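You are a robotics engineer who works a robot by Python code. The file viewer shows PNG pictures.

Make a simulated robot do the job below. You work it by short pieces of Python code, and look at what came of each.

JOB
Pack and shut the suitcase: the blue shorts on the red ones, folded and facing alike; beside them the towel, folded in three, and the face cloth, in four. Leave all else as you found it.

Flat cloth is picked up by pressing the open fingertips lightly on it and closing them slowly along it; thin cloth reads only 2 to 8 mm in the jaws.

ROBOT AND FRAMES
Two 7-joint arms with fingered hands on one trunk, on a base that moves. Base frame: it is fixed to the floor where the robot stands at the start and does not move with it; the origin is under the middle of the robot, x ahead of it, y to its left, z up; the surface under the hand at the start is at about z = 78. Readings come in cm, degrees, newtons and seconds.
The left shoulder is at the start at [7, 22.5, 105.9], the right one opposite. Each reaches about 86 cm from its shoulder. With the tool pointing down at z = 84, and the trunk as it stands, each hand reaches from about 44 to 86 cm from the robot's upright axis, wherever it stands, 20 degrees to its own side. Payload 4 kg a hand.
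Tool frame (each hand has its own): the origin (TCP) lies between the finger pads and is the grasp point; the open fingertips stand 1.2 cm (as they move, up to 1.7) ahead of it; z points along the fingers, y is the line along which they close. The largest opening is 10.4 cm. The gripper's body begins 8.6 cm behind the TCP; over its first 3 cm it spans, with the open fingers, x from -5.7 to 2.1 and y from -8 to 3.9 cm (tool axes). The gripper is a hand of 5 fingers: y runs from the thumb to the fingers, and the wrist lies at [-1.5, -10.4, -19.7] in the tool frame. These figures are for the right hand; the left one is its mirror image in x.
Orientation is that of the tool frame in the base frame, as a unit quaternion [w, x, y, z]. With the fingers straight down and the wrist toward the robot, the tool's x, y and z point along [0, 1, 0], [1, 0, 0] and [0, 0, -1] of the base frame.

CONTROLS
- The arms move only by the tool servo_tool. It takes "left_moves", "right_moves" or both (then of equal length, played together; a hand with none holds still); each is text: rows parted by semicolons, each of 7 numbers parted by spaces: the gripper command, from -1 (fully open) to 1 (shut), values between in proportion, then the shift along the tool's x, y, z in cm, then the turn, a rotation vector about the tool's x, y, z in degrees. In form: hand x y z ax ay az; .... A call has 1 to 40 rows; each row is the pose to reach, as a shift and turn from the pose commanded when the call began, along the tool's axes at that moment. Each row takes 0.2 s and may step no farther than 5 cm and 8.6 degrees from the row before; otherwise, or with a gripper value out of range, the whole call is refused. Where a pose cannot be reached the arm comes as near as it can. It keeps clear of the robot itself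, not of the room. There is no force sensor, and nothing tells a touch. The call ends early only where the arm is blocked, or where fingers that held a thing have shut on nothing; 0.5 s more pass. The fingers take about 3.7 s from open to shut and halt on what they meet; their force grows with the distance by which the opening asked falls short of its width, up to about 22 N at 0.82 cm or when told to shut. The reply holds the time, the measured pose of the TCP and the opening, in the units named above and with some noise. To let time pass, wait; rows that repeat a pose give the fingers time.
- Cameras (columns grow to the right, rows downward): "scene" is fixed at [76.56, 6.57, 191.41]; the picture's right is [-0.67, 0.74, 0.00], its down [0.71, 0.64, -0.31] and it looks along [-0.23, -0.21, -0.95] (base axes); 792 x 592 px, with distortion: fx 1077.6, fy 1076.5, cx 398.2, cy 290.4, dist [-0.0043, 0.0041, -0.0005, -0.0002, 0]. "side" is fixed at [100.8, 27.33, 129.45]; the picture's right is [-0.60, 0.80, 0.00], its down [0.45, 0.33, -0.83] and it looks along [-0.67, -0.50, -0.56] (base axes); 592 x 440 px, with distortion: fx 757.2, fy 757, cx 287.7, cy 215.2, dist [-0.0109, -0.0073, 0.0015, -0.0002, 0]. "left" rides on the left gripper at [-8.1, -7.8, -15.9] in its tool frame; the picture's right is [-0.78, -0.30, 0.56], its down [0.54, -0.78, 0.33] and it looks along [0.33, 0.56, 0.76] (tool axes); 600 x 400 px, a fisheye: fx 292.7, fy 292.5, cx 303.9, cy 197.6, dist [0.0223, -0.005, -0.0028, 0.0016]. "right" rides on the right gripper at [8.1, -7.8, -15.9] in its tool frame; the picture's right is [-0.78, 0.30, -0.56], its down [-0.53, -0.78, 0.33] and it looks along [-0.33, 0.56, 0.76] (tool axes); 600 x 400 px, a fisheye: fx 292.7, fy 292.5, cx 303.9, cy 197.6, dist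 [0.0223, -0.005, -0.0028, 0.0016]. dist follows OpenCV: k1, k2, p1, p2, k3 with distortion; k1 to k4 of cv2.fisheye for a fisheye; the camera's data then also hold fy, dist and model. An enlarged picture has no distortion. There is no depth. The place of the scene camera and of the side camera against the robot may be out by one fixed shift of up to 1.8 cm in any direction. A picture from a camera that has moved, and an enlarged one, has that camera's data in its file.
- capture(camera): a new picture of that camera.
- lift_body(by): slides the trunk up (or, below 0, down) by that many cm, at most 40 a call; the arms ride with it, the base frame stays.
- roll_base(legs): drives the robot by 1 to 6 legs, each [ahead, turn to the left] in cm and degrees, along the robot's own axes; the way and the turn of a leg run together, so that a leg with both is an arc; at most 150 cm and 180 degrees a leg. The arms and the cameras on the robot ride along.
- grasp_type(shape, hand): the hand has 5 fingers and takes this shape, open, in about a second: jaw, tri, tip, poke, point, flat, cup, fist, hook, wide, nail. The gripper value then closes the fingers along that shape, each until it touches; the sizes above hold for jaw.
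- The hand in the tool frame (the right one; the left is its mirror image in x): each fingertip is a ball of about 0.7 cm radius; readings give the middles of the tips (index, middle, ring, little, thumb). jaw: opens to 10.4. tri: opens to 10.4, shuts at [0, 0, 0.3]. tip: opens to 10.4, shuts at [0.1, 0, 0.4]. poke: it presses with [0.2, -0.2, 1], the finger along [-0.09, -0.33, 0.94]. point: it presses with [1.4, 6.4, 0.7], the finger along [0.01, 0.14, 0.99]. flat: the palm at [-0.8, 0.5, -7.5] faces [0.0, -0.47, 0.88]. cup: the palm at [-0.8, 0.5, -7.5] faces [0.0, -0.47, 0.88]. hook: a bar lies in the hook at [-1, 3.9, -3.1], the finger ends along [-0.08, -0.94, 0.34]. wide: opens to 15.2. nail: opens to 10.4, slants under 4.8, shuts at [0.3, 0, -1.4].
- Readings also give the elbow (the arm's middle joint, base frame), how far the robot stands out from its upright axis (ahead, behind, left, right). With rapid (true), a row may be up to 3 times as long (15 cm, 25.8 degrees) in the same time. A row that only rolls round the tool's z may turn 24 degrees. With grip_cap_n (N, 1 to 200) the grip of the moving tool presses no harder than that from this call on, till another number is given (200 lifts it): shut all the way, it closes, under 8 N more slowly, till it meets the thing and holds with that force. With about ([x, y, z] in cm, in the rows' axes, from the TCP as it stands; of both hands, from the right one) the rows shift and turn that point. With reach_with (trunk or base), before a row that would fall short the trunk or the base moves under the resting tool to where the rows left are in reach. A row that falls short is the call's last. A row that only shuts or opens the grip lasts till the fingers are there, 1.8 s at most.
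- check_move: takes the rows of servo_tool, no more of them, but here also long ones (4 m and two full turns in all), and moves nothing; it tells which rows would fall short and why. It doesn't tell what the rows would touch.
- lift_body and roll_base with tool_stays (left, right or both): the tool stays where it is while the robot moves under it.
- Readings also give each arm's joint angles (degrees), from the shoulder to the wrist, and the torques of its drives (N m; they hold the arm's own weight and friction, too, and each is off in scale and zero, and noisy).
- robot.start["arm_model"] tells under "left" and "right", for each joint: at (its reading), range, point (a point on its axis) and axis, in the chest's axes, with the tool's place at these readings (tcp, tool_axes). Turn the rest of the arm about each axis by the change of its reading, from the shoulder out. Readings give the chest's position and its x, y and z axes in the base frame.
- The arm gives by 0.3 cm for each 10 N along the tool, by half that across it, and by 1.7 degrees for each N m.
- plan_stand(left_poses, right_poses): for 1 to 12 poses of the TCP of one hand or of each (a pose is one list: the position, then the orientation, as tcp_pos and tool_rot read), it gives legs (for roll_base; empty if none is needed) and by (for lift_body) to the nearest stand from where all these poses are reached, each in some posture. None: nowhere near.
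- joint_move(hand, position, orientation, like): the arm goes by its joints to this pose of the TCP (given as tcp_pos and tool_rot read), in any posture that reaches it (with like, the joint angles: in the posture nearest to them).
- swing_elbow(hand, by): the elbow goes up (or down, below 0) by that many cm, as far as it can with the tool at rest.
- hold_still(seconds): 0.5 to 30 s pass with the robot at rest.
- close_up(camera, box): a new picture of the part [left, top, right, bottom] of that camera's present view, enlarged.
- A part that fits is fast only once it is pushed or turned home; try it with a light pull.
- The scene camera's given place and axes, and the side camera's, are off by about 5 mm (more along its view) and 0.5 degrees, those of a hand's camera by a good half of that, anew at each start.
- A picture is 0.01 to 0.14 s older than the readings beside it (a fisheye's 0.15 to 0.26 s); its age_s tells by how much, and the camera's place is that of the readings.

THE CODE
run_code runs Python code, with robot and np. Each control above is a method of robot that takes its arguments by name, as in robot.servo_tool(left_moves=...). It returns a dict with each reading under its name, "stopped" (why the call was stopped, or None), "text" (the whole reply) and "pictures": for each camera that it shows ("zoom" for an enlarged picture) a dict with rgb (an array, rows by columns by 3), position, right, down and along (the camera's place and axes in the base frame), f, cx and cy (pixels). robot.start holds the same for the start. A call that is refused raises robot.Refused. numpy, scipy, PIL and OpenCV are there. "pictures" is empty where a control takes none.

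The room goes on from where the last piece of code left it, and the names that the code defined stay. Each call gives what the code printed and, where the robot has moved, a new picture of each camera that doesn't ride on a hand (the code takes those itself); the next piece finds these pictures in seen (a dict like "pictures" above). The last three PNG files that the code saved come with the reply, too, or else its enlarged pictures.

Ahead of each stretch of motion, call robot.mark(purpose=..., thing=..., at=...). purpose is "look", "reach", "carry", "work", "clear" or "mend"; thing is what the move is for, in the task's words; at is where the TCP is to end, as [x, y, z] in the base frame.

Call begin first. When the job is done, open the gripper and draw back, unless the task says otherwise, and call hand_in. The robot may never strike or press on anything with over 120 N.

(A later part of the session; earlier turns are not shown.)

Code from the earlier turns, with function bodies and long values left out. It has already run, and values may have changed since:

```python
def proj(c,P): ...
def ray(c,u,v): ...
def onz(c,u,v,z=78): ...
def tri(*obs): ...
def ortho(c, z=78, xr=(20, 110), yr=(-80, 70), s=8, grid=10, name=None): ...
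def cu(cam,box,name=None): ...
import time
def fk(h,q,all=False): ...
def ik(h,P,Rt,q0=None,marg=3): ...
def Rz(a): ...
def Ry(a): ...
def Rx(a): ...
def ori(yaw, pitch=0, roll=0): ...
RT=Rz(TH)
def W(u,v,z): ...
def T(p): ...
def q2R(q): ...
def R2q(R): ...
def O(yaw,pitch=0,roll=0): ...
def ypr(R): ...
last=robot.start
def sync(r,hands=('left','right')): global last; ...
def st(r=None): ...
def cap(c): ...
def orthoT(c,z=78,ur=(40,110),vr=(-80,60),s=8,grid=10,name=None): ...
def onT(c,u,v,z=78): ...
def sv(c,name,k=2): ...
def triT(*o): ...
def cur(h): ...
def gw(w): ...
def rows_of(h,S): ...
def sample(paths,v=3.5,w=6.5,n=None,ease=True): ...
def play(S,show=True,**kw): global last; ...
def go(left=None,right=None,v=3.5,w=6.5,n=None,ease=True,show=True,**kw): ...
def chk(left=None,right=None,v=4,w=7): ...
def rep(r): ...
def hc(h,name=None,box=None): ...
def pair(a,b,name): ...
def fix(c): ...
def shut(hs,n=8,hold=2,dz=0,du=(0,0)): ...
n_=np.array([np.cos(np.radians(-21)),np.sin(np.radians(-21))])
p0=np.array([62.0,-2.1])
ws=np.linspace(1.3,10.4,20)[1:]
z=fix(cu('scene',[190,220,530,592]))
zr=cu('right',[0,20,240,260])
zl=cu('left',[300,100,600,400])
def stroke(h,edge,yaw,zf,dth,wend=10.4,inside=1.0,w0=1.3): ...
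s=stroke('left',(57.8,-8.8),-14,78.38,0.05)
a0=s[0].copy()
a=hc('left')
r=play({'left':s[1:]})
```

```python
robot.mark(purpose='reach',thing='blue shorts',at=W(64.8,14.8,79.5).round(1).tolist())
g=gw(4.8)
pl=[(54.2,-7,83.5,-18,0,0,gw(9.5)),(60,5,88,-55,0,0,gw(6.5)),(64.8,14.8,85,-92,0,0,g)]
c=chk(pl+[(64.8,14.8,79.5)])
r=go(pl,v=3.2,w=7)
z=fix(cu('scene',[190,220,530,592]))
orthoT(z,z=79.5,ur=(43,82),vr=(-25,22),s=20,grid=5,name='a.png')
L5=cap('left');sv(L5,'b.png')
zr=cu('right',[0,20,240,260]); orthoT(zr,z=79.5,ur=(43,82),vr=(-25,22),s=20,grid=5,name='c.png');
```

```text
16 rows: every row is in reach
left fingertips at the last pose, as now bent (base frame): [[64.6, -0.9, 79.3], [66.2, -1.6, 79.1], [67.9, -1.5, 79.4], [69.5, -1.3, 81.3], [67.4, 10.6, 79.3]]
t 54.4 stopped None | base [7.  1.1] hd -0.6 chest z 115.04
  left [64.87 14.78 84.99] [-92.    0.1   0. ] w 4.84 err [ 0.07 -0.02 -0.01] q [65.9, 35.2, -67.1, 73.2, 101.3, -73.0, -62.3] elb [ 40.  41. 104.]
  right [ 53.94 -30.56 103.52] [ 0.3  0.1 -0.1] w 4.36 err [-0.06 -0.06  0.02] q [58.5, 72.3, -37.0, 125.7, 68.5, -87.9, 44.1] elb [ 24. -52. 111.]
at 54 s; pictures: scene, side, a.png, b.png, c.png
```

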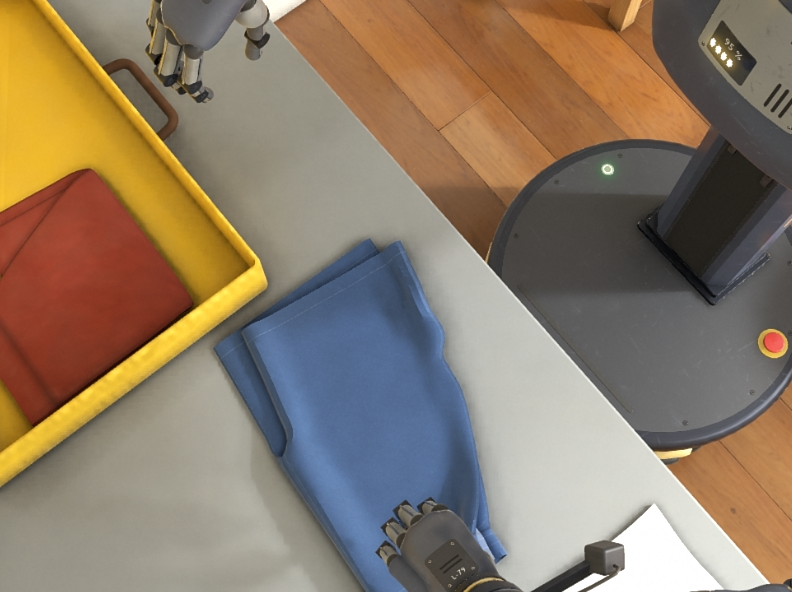

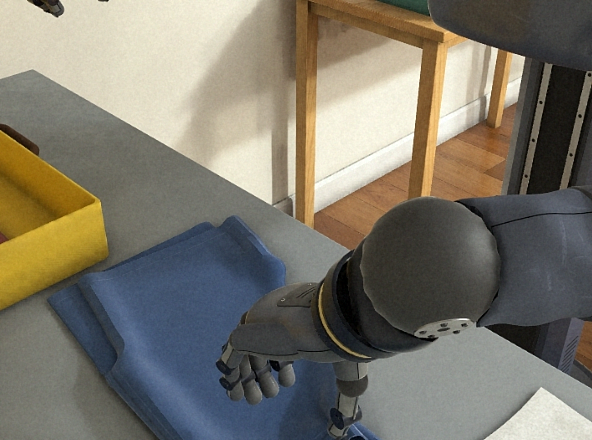

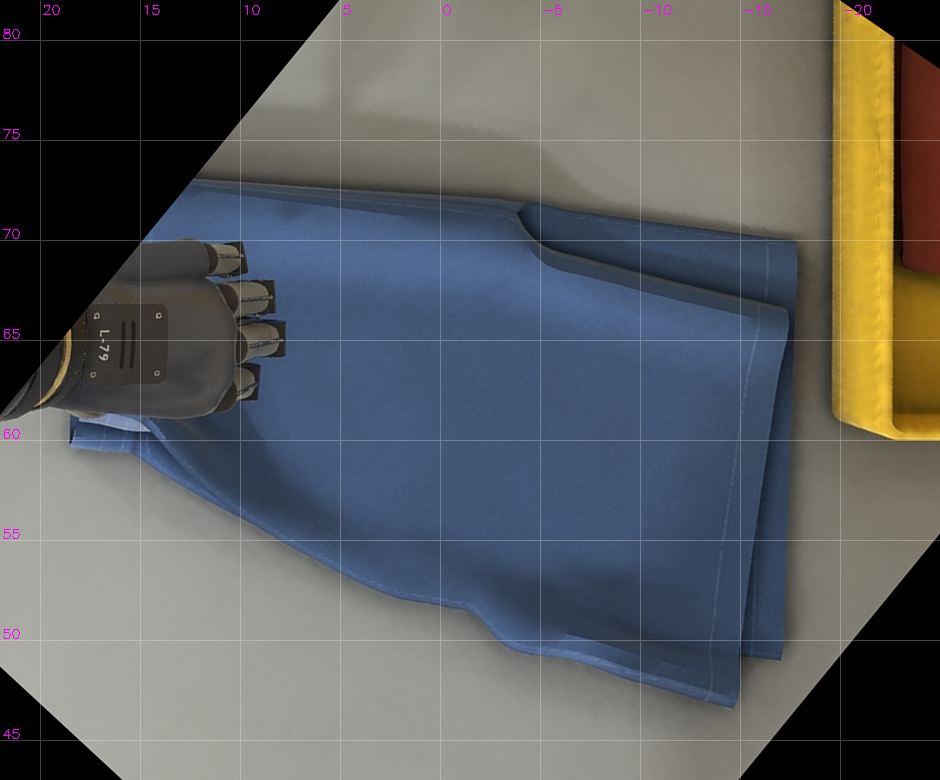

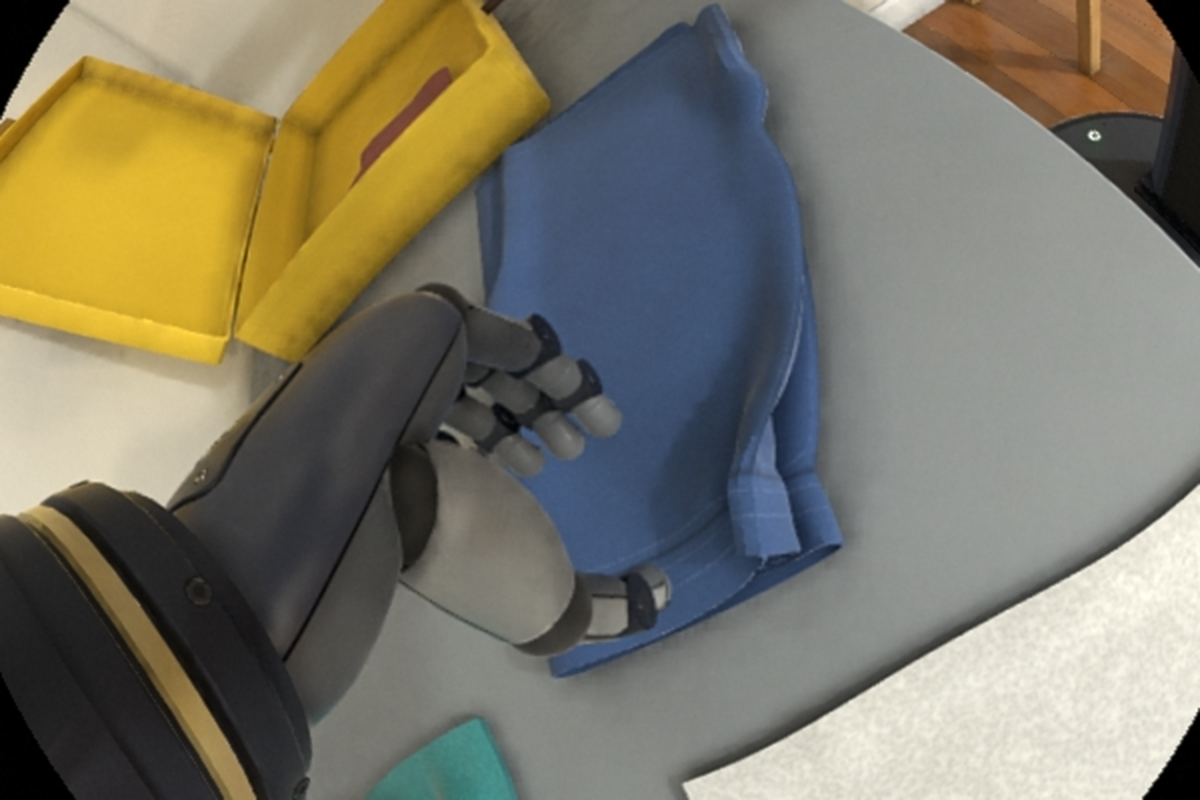

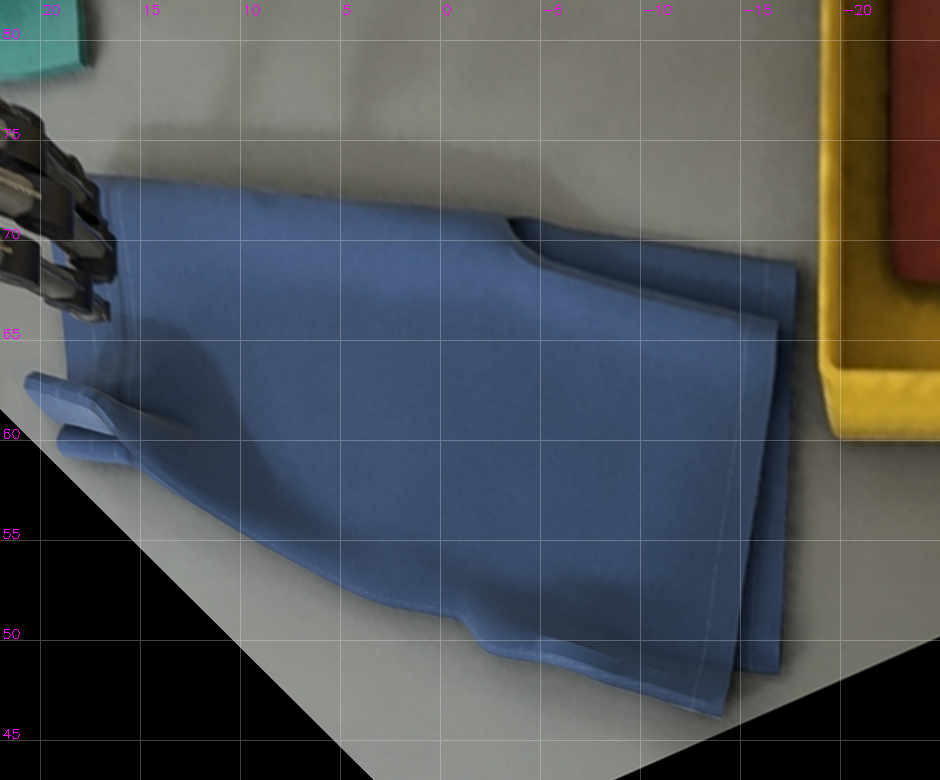

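```python
robot.mark(purpose='mend',thing='blue shorts',at=W(58.8,13.4,80.6).round(1).tolist())
r=go([(64.7,13.4,81.6,-92,0,0,g),(63.2,13.4,80.6),(58.6,13.4,80.5),(58.3,13.6,82.2)],v=1.5)
robot.mark(purpose='reach',thing='blue shorts',at=W(64.8,14.4,79.5).round(1).tolist())
r=go([(62,14.2,83.5),(64.8,14.4,82.5)],v=2)
a=cu('left',[230,170,450,370],'a.png')
orthoT(a,z=79.3,ur=(55,77),vr=(5,25),s=30,grid=5,name='b.png');
```

```text
t 57.0 stopped None | base [7.  1.1] hd -0.6 chest z 114.99
  left [58.28 13.58 82.22] [-91.9  -0.    0.1] w 4.84 err [-0.02 -0.02  0.02] q [60.0, 42.4, -69.1, 90.5, 97.3, -65.7, -53.8] elb [ 37.  44. 103.]
  right [ 53.94 -30.56 103.51] [ 0.3  0.1 -0.1] w 4.36 err [-0.06 -0.06  0.01] q [58.6, 72.3, -37.0, 125.6, 68.5, -88.0, 44.1] elb [ 24. -52. 110.]
t 58.4 stopped None | base [7.  1.1] hd -0.6 chest z 115.08
  left [64.83 14.38 82.52] [-92.    0.1  -0.1] w 4.84 err [ 0.03 -0.02  0.02] q [64.3, 34.2, -68.4, 71.5, 100.9, -70.7, -64.0] elb [ 40.  41. 104.]
  right [ 53.95 -30.56 103.5 ] [ 0.3  0.1 -0.1] w 4.36 err [-0.05 -0.06  0.  ] q [58.5, 72.3, -37.0, 125.7, 68.4, -87.8, 44.1] elb [ 24. -52. 111.]
at 58 s; pictures: scene, side, a.png, b.png
```

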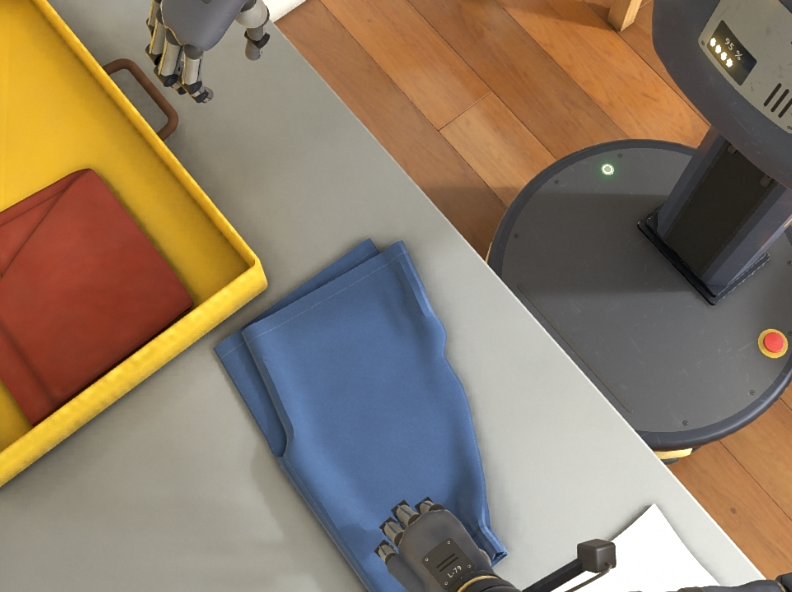

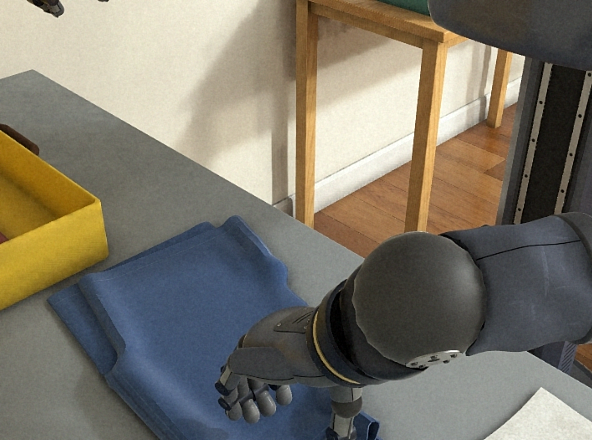

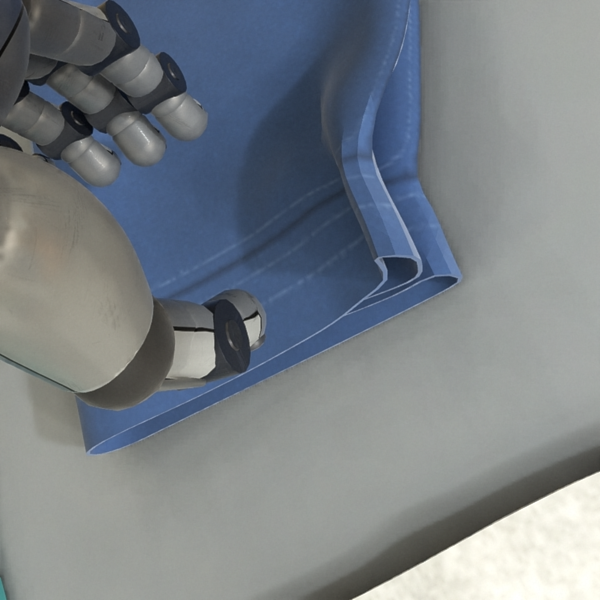

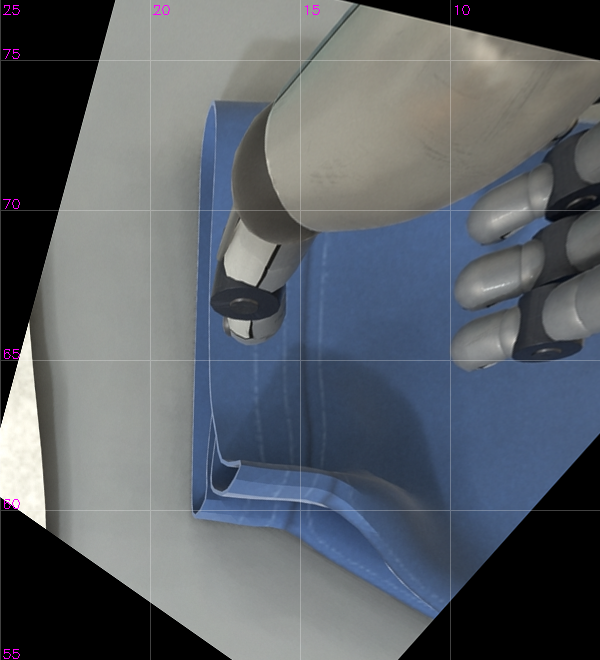

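```python
robot.mark(purpose='reach',thing='blue shorts',at=W(65,14.4,79.4).round(1).tolist())
r=go([(65.0,14.4,79.35,-92,1.5,0,g)],v=1.2); rep(r)
r=shut(['left'],10,3); rep(r)
a=hc('left')
robot.mark(purpose='carry',thing='blue shorts',at=W(64.8,12.5,87).round(1).tolist())
r=go([(64.95,14.0,82.5),(64.8,12.0,88,-92,0,0)],v=1.8); rep(r)
pair(a,hc('left',box=[200,150,440,390]),'a.png')
cu('right',[0,20,240,260],'b.png');
```

```text
t 59.8 stopped None | base [7.  1.1] hd -0.6 chest z 115.09
  left [65.02 14.39 79.6 ] [-92.    1.5   0.1] w 4.84 err [ 0.02 -0.01  0.25] q [61.2, 32.8, -67.6, 67.8, 101.2, -68.9, -68.4] elb [ 40.  40. 102.]
  right [ 53.88 -30.54 103.56] [ 0.3  0.2 -0.1] w 4.36 err [-0.12 -0.04  0.06] q [58.5, 72.3, -37.0, 125.7, 68.4, -87.8, 44.1] elb [ 24. -52. 111.]
   left [[-0.64, 3.14, 0.45], [1.11, 3.17, 0.42], [2.77, 3.19, 0.22], [4.25, 3.37, -1.24], [-0.01, -3.31, 0.31]] [16.25, 4.11, 6.02, 2.18, 0.11, 0.2, 0.03]
   right [[0.59, 2.93, 0.41], [-1.12, 3.04, 0.43], [-2.75, 3.02, 0.0], [-4.32, 3.14, -1.18], [-0.08, -2.97, 0.28]] [10.39, 6.7, 5.23, 0.07, -0.74, 0.42, 0.19]
t 63.1 stopped None | base [7.  1.1] hd -0.6 chest z 115.08
  left [65.03 14.26 79.64] [-92.1   1.6   0.2] w 0.68 err [ 0.03 -0.14  0.29] q [61.2, 32.8, -67.6, 67.8, 101.3, -68.9, -68.6] elb [ 40.  40. 102.]
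  right [ 53.89 -30.6  103.53] [ 0.3  0.2 -0.1] w 4.36 err [-0.11 -0.1   0.03] q [58.5, 72.3, -37.0, 125.7, 68.4, -87.8, 44.1] elb [ 24. -52. 111.]
   left [[-0.74, 1.26, 0.46], [1.05, 1.08, 0.32], [2.83, 0.69, 0.05], [4.36, 0.81, -1.22], [-0.21, -0.46, -0.01]] [15.29, 6.11, 5.37, 1.05, -0.34, -0.16, 0.05]
   right [[0.59, 2.93, 0.41], [-1.12, 3.04, 0.43], [-2.75, 3.02, 0.0], [-4.32, 3.14, -1.18], [-0.08, -2.97, 0.28]] [10.9, 6.19, 5.13, -0.26, -0.69, 0.37, 0.23]
t 65.0 stopped None | base [7.  1.1] hd -0.6 chest z 115.0
  left [64.79 11.95 88.05] [-92.    0.2  -0.1] w 0.36 err [-0.01 -0.05  0.05] q [69.4, 33.1, -68.0, 74.9, 101.3, -73.6, -57.0] elb [ 41.  40. 106.]
  right [ 53.94 -30.56 103.52] [ 0.3  0.1 -0.1] w 4.36 err [-0.06 -0.06  0.02] q [58.6, 72.3, -37.0, 125.6, 68.5, -88.0, 44.1] elb [ 24. -52. 110.]
   left [[-0.78, 1.04, 0.55], [1.08, 0.95, 0.43], [2.83, 0.37, 0.13], [4.36, 0.6, -1.27], [-0.39, -0.43, 0.08]] [18.15, 3.69, 8.39, 1.67, 0.55, 0.48, 0.01]
   right [[0.59, 2.93, 0.41], [-1.12, 3.04, 0.43], [-2.75, 3.02, 0.0], [-4.32, 3.14, -1.18], [-0.08, -2.97, 0.28]] [10.75, 6.4, 4.96, -0.21, -0.71, 0.41, 0.18]
at 65 s; pictures: scene, side, a.png, b.png
```

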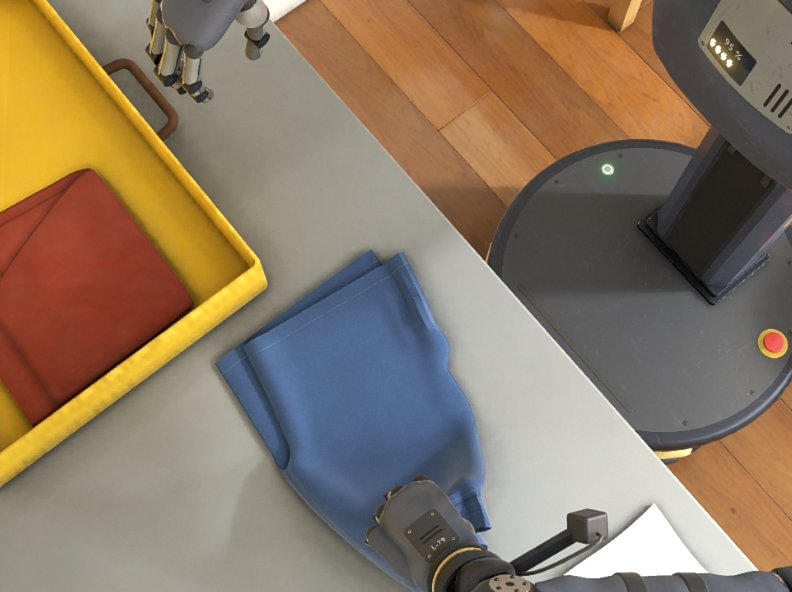

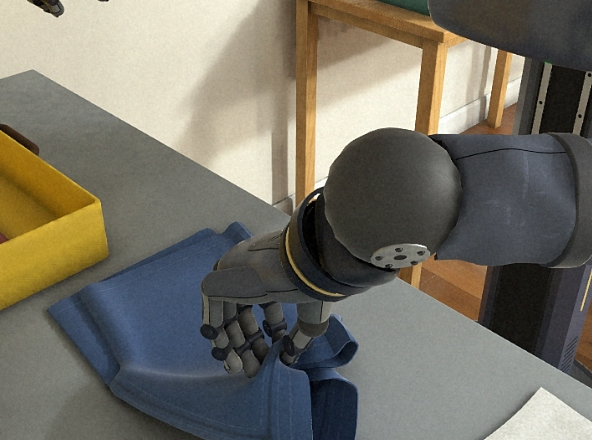

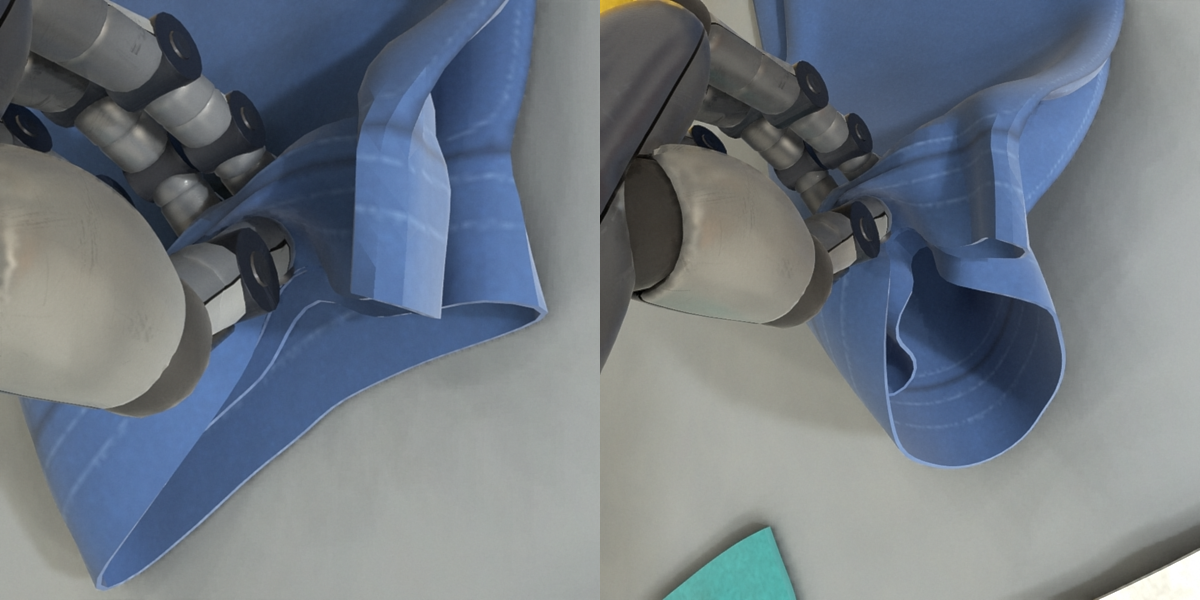

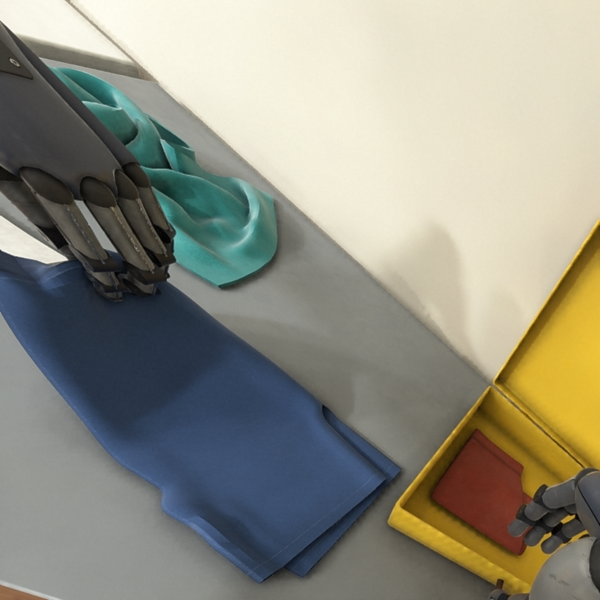

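```python
cu('side',[200,290,400,440],'a.png')
cu('left',[290,230,400,340],'b.png');
```

```text
at 65 s; pictures: a.png, b.png
```

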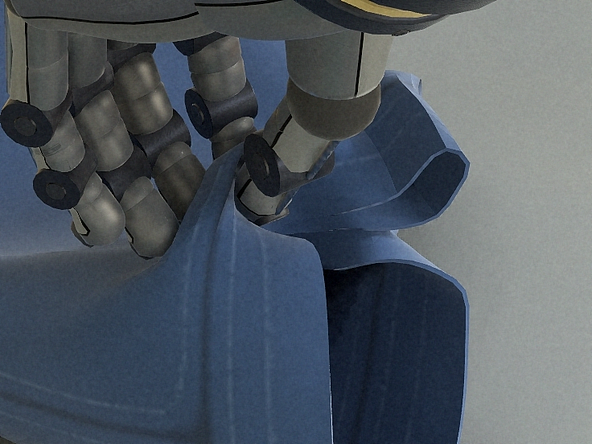

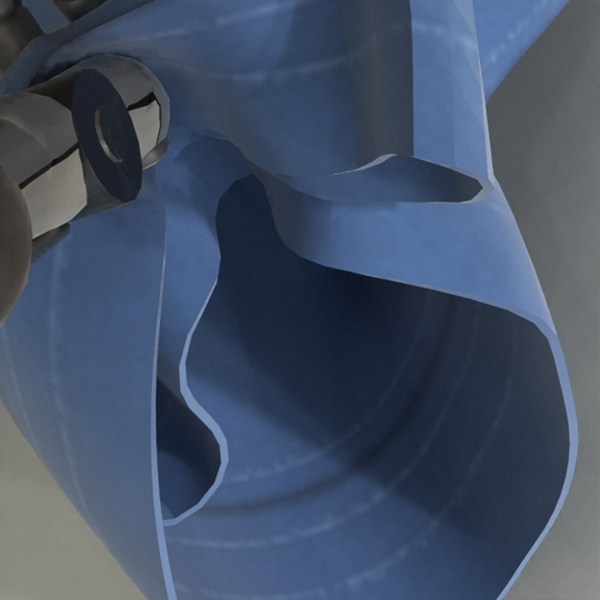

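```python
sd=fix(seen['side']); sc=fix(seen['scene'])
print('baseboard',onT(sd,320,205,0),onT(sd,405,160,0),onT(sd,480,118,0),onT(sc,275,22,0),onT(sc,305,0,0))
print('stand feet',onT(sd,305,228,0),onT(sd,497,124,0),onT(sc,620,29,0))
print('stand top', [onT(sd,436,32,z) for z in (60,70,75,80)])
def chestpose(bu,bv,hd,cz):
    return W(bu,bv,cz),RT@Rz(hd)
def reach(h,base,poses,q=None,verbose=True):
    c,Rc_=chestpose(*base); out=[]
    q=np.array(q if q is not None else last[h+'_joint angles'],float); prev=None; worst=0
    for p in poses:
        p=np.array(p,float)
        steps=[p] if prev is None else [prev+(p-prev)*f for f in (0.34,0.67,1)]
        for s in steps: q,e=ik(h,Rc_.T@(W(*s[:3])-c),Rc_.T@O(*s[3:6]),q); worst=max(worst,e)
        prev=p
        el=T(c+Rc_@fk(h,q,True)[2][3])
        if verbose: print('  ',p,'e',round(e,1),q.round(0),'elb',el.round(0))
    return worst
poses=[(80,-31,120,0,0,0),(80,-31,110,0,0,0),(67,-31,97,0,0,0),(78,-31,92,0,-10,0),(86,-31,82,0,-15,0)]
for base in [(21,-9,-35,125),(24,-7,-40,122)]:
    print(base); reach('left',base,poses,q=[66,27,-74,76,40,-65,53])
```

```text
baseboard [-52.75 -92.6    0.  ] [-94.48 -91.63   0.  ] [-140.68  -91.71    0.  ] [ 16.9  -90.82   0.  ] [  9.   -91.05   0.  ]
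stand feet [-40.32 -87.04   0.  ] [-140.96  -84.38    0.  ] [-36.36 -45.14   0.  ]
stand top [array([-66.05, -65.67,  60.  ]), array([-42.93, -50.11,  70.  ]), array([-31.37, -42.33,  75.  ]), array([-19.81, -34.56,  80.  ])]
(21, -9, -35, 125)
   [ 80. -31. 120.   0.   0.   0.] e 0.0 [  95.   27.  -71.   89.   55. -112.   83.] elb [ 72.  -1. 128.]
   [ 80. -31. 110.   0.   0.   0.] e 0.0 [  85.   30.  -75.   95.   49. -105.   89.] elb [ 72.   1. 123.]
   [ 67. -31.  97.   0.   0.   0.] e 0.0 [  71.   24.  -84.  111.   39. -111.  112.] elb [ 70.  -2. 115.]
   [ 78. -31.  92.   0. -10.   0.] e 0.0 [ 69.  30. -81.  89.  45. -90.  94.] elb [ 71.   2. 115.]
   [ 86. -31.  82.   0. -15.   0.] e 0.0 [ 64.  22. -81.  57.  48. -70.  76.] elb [ 69.  -2. 112.]
(24, -7, -40, 122)
   [ 80. -31. 120.   0.   0.   0.] e 0.0 [ 106.   31.  -81.   93.   66. -112.   91.] elb [ 75.  -0. 130.]
   [ 80. -31. 110.   0.   0.   0.] e 0.0 [  97.   34.  -85.  100.   60. -106.   99.] elb [ 76.   1. 125.]
   [ 67. -31.  97.   0.   0.   0.] e 0.0 [  83.   25.  -93.  115.   53. -111.  125.] elb [ 75.  -5. 118.]
   [ 78. -31.  92.   0. -10.   0.] e 0.0 [ 80.  35. -92.  97.  55. -90. 104.] elb [ 76.   1. 117.]
   [ 86. -31.  82.   0. -15.   0.] e 0.0 [ 72.  31. -93.  71.  56. -72.  89.] elb [ 75.  -0. 113.]
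at 65 s; pictures: none, as the robot has not moved
```

```python
robot.mark(purpose='carry',thing='blue shorts',at=W(66,0,119).round(1).tolist())
r=go([(64.5,8,94,-92,0,0)],v=2.5,show=False)
r=robot.lift_body(by=10); sync(r); st()
pl=[(64.5,2,111,-88,0,0),(67,-1,119,-55,-5,0)]
c=chk(pl)
if 'every row' in c['text']: r=go(pl,v=2.5,w=5); rep(r)
L6=cap('left');R6=cap('right');sv(L6,'a.png');sv(R6,'b.png')
```

```text
t 68.4 stopped None | base [7.  1.1] hd -0.6 chest z 125.07
  left [ 64.54   7.95 103.89] [-92.    0.2  -0.2] w 0.32 err [0. 0. 0.] q [75.3, 29.4, -67.9, 76.5, 101.7, -76.0, -49.2] elb [ 43.  38. 118.]
  right [ 53.94 -30.57 113.43] [ 0.3  0.1 -0.1] w 4.36 err [0. 0. 0.] q [57.8, 72.2, -36.4, 125.8, 68.2, -88.0, 44.1] elb [ 24. -52. 120.]
9 rows: every row is in reach
left fingertips at the last pose, as now bent (base frame): [[65.7, -12.4, 118.5], [67.3, -11.4, 118.6], [68.7, -10.3, 119.1], [70.1, -9.9, 120.3], [65.5, -10.9, 119.0]]
t 72.0 stopped None | base [7.  1.1] hd -0.6 chest z 125.07
  left [ 66.97  -1.04 119.07] [-55.1  -5.2   0.5] w 0.32 err [-0.03 -0.04  0.07] q [96.2, 15.7, -72.7, 72.5, 88.1, -78.1, 2.8] elb [ 46.  31. 129.]
  right [ 53.93 -30.56 113.49] [ 0.3  0.1 -0.1] w 4.36 err [-0.    0.01  0.06] q [57.9, 72.2, -36.4, 125.8, 68.3, -88.1, 44.0] elb [ 24. -52. 120.]
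   left [[-0.78, 1.04, 0.55], [1.08, 0.95, 0.43], [2.85, 0.36, 0.01], [4.36, 0.6, -1.27], [-0.2, -0.41, 0.08]] [20.3, 2.75, 8.65, -0.24, -0.16, 0.78, 0.02]
   right [[0.59, 2.93, 0.41], [-1.12, 3.04, 0.43], [-2.75, 3.02, 0.0], [-4.32, 3.14, -1.18], [-0.08, -2.97, 0.28]] [10.85, 6.47, 5.03, -0.17, -0.7, 0.42, 0.16]
at 73 s; pictures: scene, side, a.png, b.png
```

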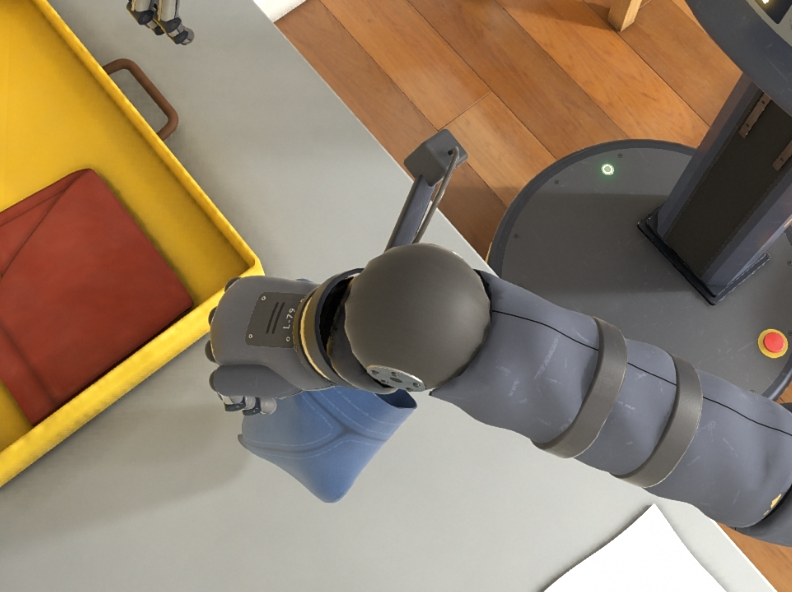

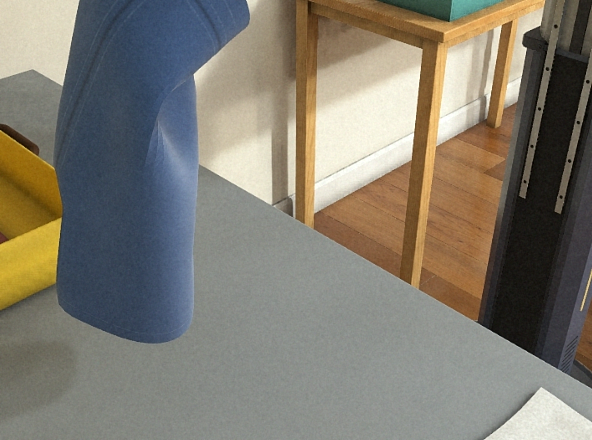

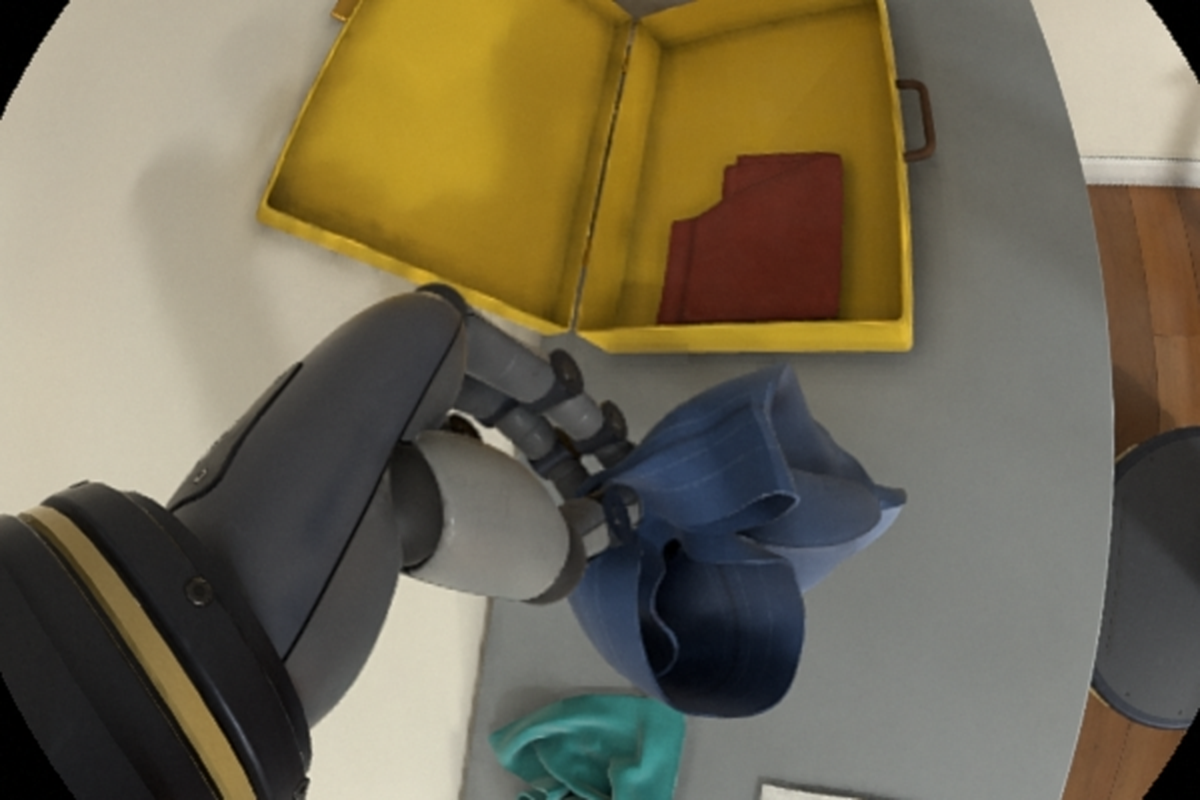

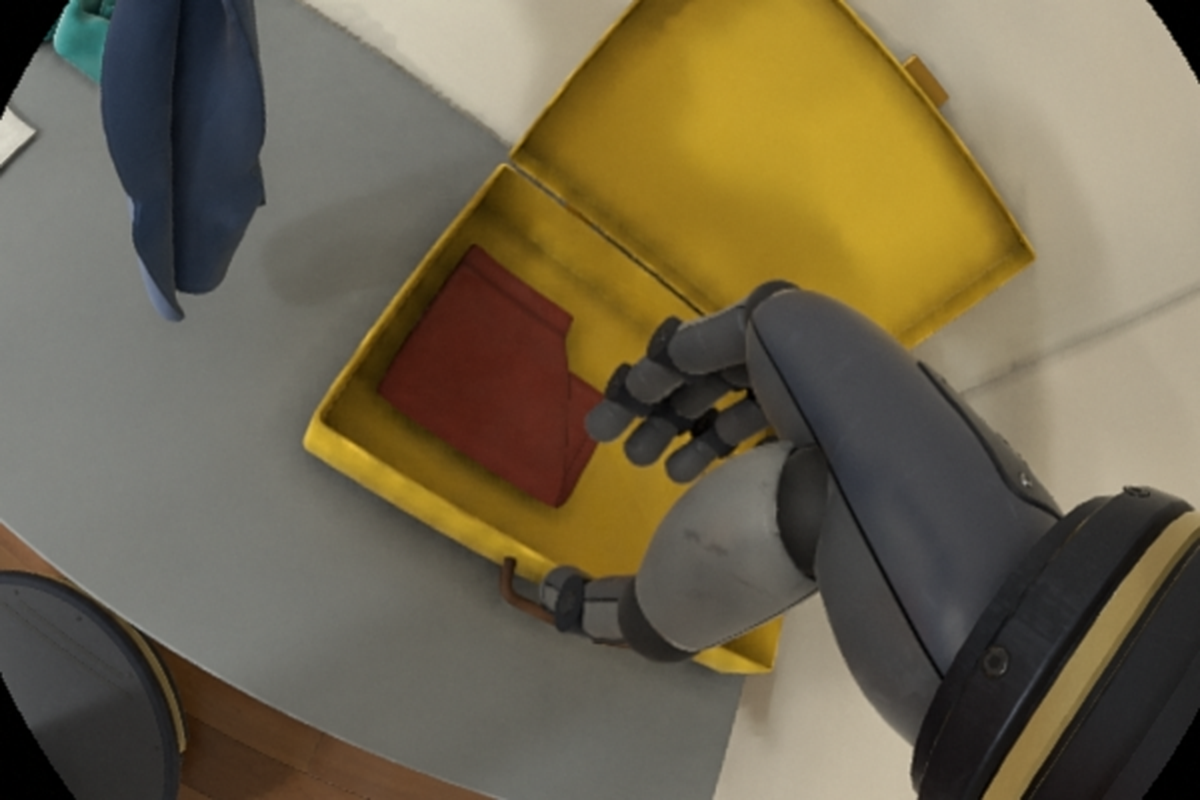

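```python
za=cu('right',[0,0,190,190],'a.png'); zb=cu('left',[270,160,480,370],'b.png'); zc=cu('side',[0,0,300,380],'c.png')
print('hem corner',triT((R6,178/2,320/2),(L6,905/2,495/2)),triT((R6,178/2,320/2),(fix(seen['side']),192,320)))
```

```text
hem corner (array([60.9 , -5.57, 84.44]), array([0.52, 0.52])) (array([62.51, -3.96, 80.13]), array([0.43, 0.43]))
at 76 s; pictures: a.png, b.png, c.png
```

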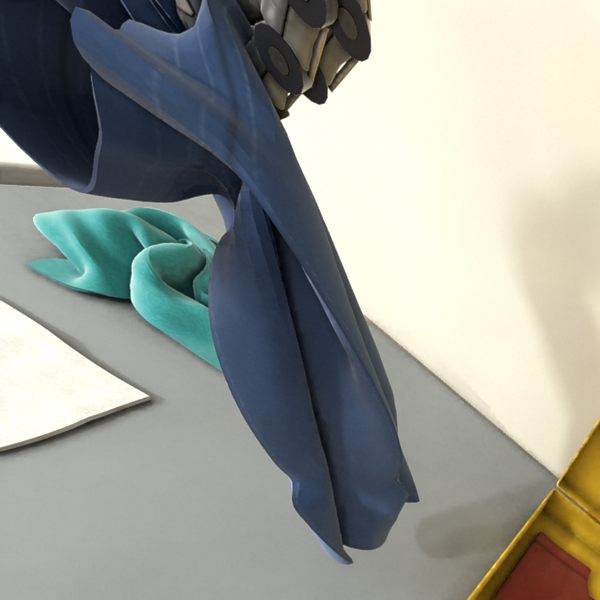

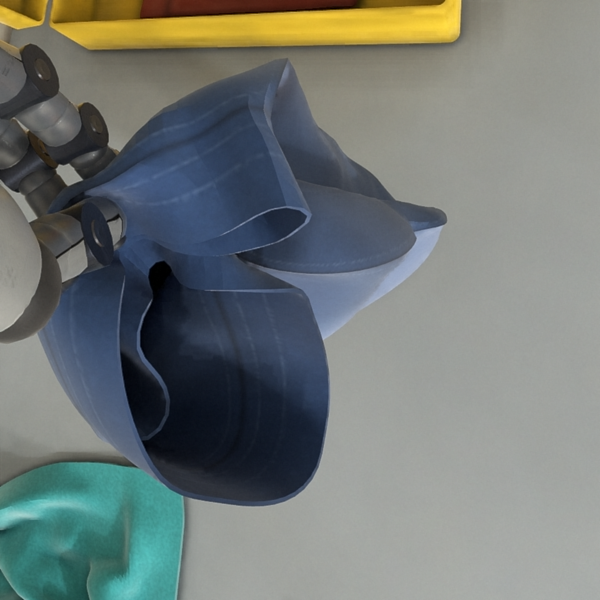

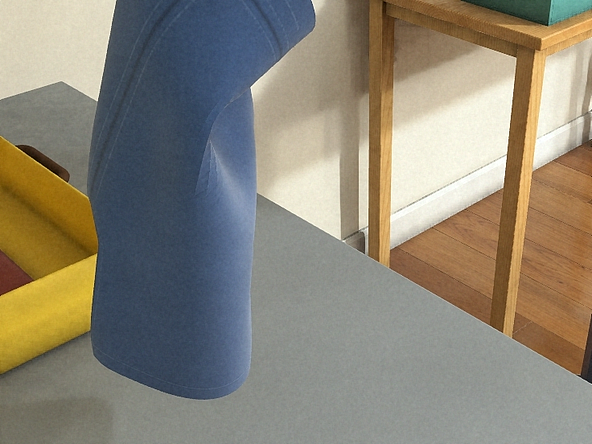

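```python
sd=fix(seen['side'])
print(triT((sd,58,305),(za,418,501)), triT((sd,58,305),(za,385,545)))
print('outer low',triT((za,352,562),(zb,446,216)))
print('crotch?',triT((sd,55,165),(za,397,420)))
for z in (84,86,88,90): print(z,'side left',onT(sd,58,305,z),'side bottom',onT(sd,150,343,z),'side right',onT(sd,192,322,z),'R upper',onT(za,418,501,z),onT(za,370,549,z))
```

```text
(array([73.55, -6.31, 87.21]), array([0.34, 0.34])) (array([69.4 , -7.98, 83.76]), array([3.59, 3.59]))
outer low (array([61.04, -5.55, 84.73]), array([0.28, 0.28]))
crotch? (array([ 71.95,  -4.69, 100.89]), array([0.52, 0.52]))
84 side left [ 72.19 -10.33  84.  ] side bottom [69.15 -0.29 84.  ] side right [64.88  0.14 84.  ] R upper [75.29 -4.91 84.  ] [64.36 -5.62 84.  ]
86 side left [73.17 -8.01 86.  ] side bottom [70.26  1.59 86.  ] side right [66.18  2.   86.  ] R upper [74.   -5.68 86.  ] [63.56 -6.36 86.  ]
88 side left [74.15 -5.69 88.  ] side bottom [71.38  3.46 88.  ] side right [67.48  3.85 88.  ] R upper [72.71 -6.46 88.  ] [62.75 -7.1  88.  ]
90 side left [75.14 -3.37 90.  ] side bottom [72.49  5.34 90.  ] side right [68.79  5.71 90.  ] R upper [71.42 -7.23 90.  ] [61.94 -7.85 90.  ]
at 76 s; pictures: none, as the robot has not moved
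```

```python
def mk(y):
    return [(90,-35,122,y,-5,0),(90,-35,114,y,-5,0),(72,-33,103,y*0.6,-5,0),(58,-32,92,y*0.3,0,0),(68,-31.5,98,y*0.3,0,0),(80,-31.5,92,0,-10,0),(86,-31.5,82,0,-10,0)]
t0=time.time()
for base in [(20,-10,-25,125),(20,-12,-35,128),(22,-15,-45,128),(18,-18,-20,128),(18,-22,-10,128),(15,-30,0,128)]:
    print(base,[round(reach('left',base,mk(y),q=[80,27,-74,76,50,-85,73],verbose=False),1) for y in (0,35)])
print(time.time()-t0)
reach('left',(18,-18,-20,128),mk(35),q=[80,27,-74,76,50,-85,73])
```

```text
(20, -10, -25, 125) [np.float64(0.0), np.float64(2.4)]
(20, -12, -35, 128) [np.float64(0.0), np.float64(0.0)]
(22, -15, -45, 128) [np.float64(0.0), np.float64(0.0)]
(18, -18, -20, 128) [np.float64(0.0), np.float64(0.7)]
(18, -22, -10, 128) [np.float64(0.0), np.float64(1.8)]
(15, -30, 0, 128) [np.float64(1.6), np.float64(3.5)]
4.6548216342926025
   [ 90. -35. 122.  35.  -5.   0.] e 0.7 [103. -15. -75.   7.  48. -93.  72.] elb [ 58. -19. 135.]
   [ 90. -35. 114.  35.  -5.   0.] e 0.2 [ 96. -16. -76.   5.  47. -88.  75.] elb [ 58. -20. 132.]
   [ 72. -33. 103.  21.  -5.   0.] e 0.0 [  76.   15.  -80.   92.   46. -109.  109.] elb [ 64.  -4. 120.]
   [ 58.  -32.   92.   10.5   0.    0. ] e 0.0 [  64.   12.  -96.  110.   32. -112.  125.] elb [ 61.  -5. 113.]
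   [ 68.  -31.5  98.   10.5   0.    0. ] e 0.0 [  72.   19.  -89.  104.   39. -105.  111.] elb [ 64.  -2. 118.]
   [ 80.  -31.5  92.    0.  -10.    0. ] e 0.0 [ 71.  20. -86.  75.  47. -77.  80.] elb [ 64.  -1. 118.]
   [ 86.  -31.5  82.    0.  -10.    0. ] e 0.0 [ 65.   8. -87.  41.  47. -58.  67.] elb [ 61.  -7. 114.]
at 76 s; pictures: none, as the robot has not moved
```

```python
robot.mark(purpose='carry',thing='blue shorts',at=W(88,-35,122).round(1).tolist())
r=robot.lift_body(by=4); sync(r)
r=robot.roll_base(legs=[[3,-52],[16,17]]); sync(r); st()
pl=[(80,-42,123,-40,-5,0),(87,-35.5,122.5,10,-5,0)]
c=chk(pl)
if 'every row' in c['text']: r=go(pl,v=2.2,w=6); rep(r)
L7=cap('left');R7=cap('right');sv(L7,'a.png');sv(R7,'b.png')
```

```text
t 82.5 stopped None | base [ 20.7 -10.9] hd -34.6 chest z 129.03
  left [ 69.54 -46.53 123.07] [-89.2  -5.2   0.4] w 0.32 err [0. 0. 0.] q [96.7, 15.8, -73.4, 72.5, 88.7, -77.7, 2.8] elb [ 70.  -9. 133.]
  right [ 42.29 -63.76 117.51] [-33.7   0.1  -0. ] w 4.36 err [0. 0. 0.] q [58.3, 72.2, -36.7, 125.7, 68.4, -88.1, 44.0] elb [  5. -65. 124.]
15 rows: every row is in reach
left fingertips at the last pose, as now bent (base frame): [[81.8, -48.5, 121.9], [81.5, -47.1, 122.1], [81.0, -45.4, 122.5], [81.2, -43.9, 123.7], [80.3, -48.2, 122.5]]
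t 87.6 stopped None | base [ 20.7 -10.9] hd -34.6 chest z 129.09
  left [ 87.01 -35.5  122.48] [10.  -5.  -0.1] w 0.32 err [ 0.01  0.   -0.02] q [102.3, 19.6, -85.6, 62.6, 64.1, -100.1, 82.0] elb [ 70.  -6. 136.]
  right [ 42.29 -63.74 117.53] [-33.7   0.1  -0. ] w 4.36 err [-0.    0.02  0.02] q [58.2, 72.3, -36.7, 125.7, 68.4, -87.9, 44.1] elb [  5. -65. 125.]
   left [[-0.33, 1.19, 0.5], [1.08, 0.95, 0.43], [2.85, 0.36, 0.01], [4.36, 0.6, -1.27], [0.14, -0.31, 0.07]] [21.25, 1.83, 7.19, -0.98, -1.03, 0.18, 0.04]
   right [[0.59, 2.93, 0.41], [-1.12, 3.04, 0.43], [-2.75, 3.02, 0.0], [-4.32, 3.14, -1.18], [-0.08, -2.97, 0.28]] [10.94, 6.18, 5.19, -0.25, -0.71, 0.4, 0.19]
at 88 s; pictures: scene, side, a.png, b.png
```

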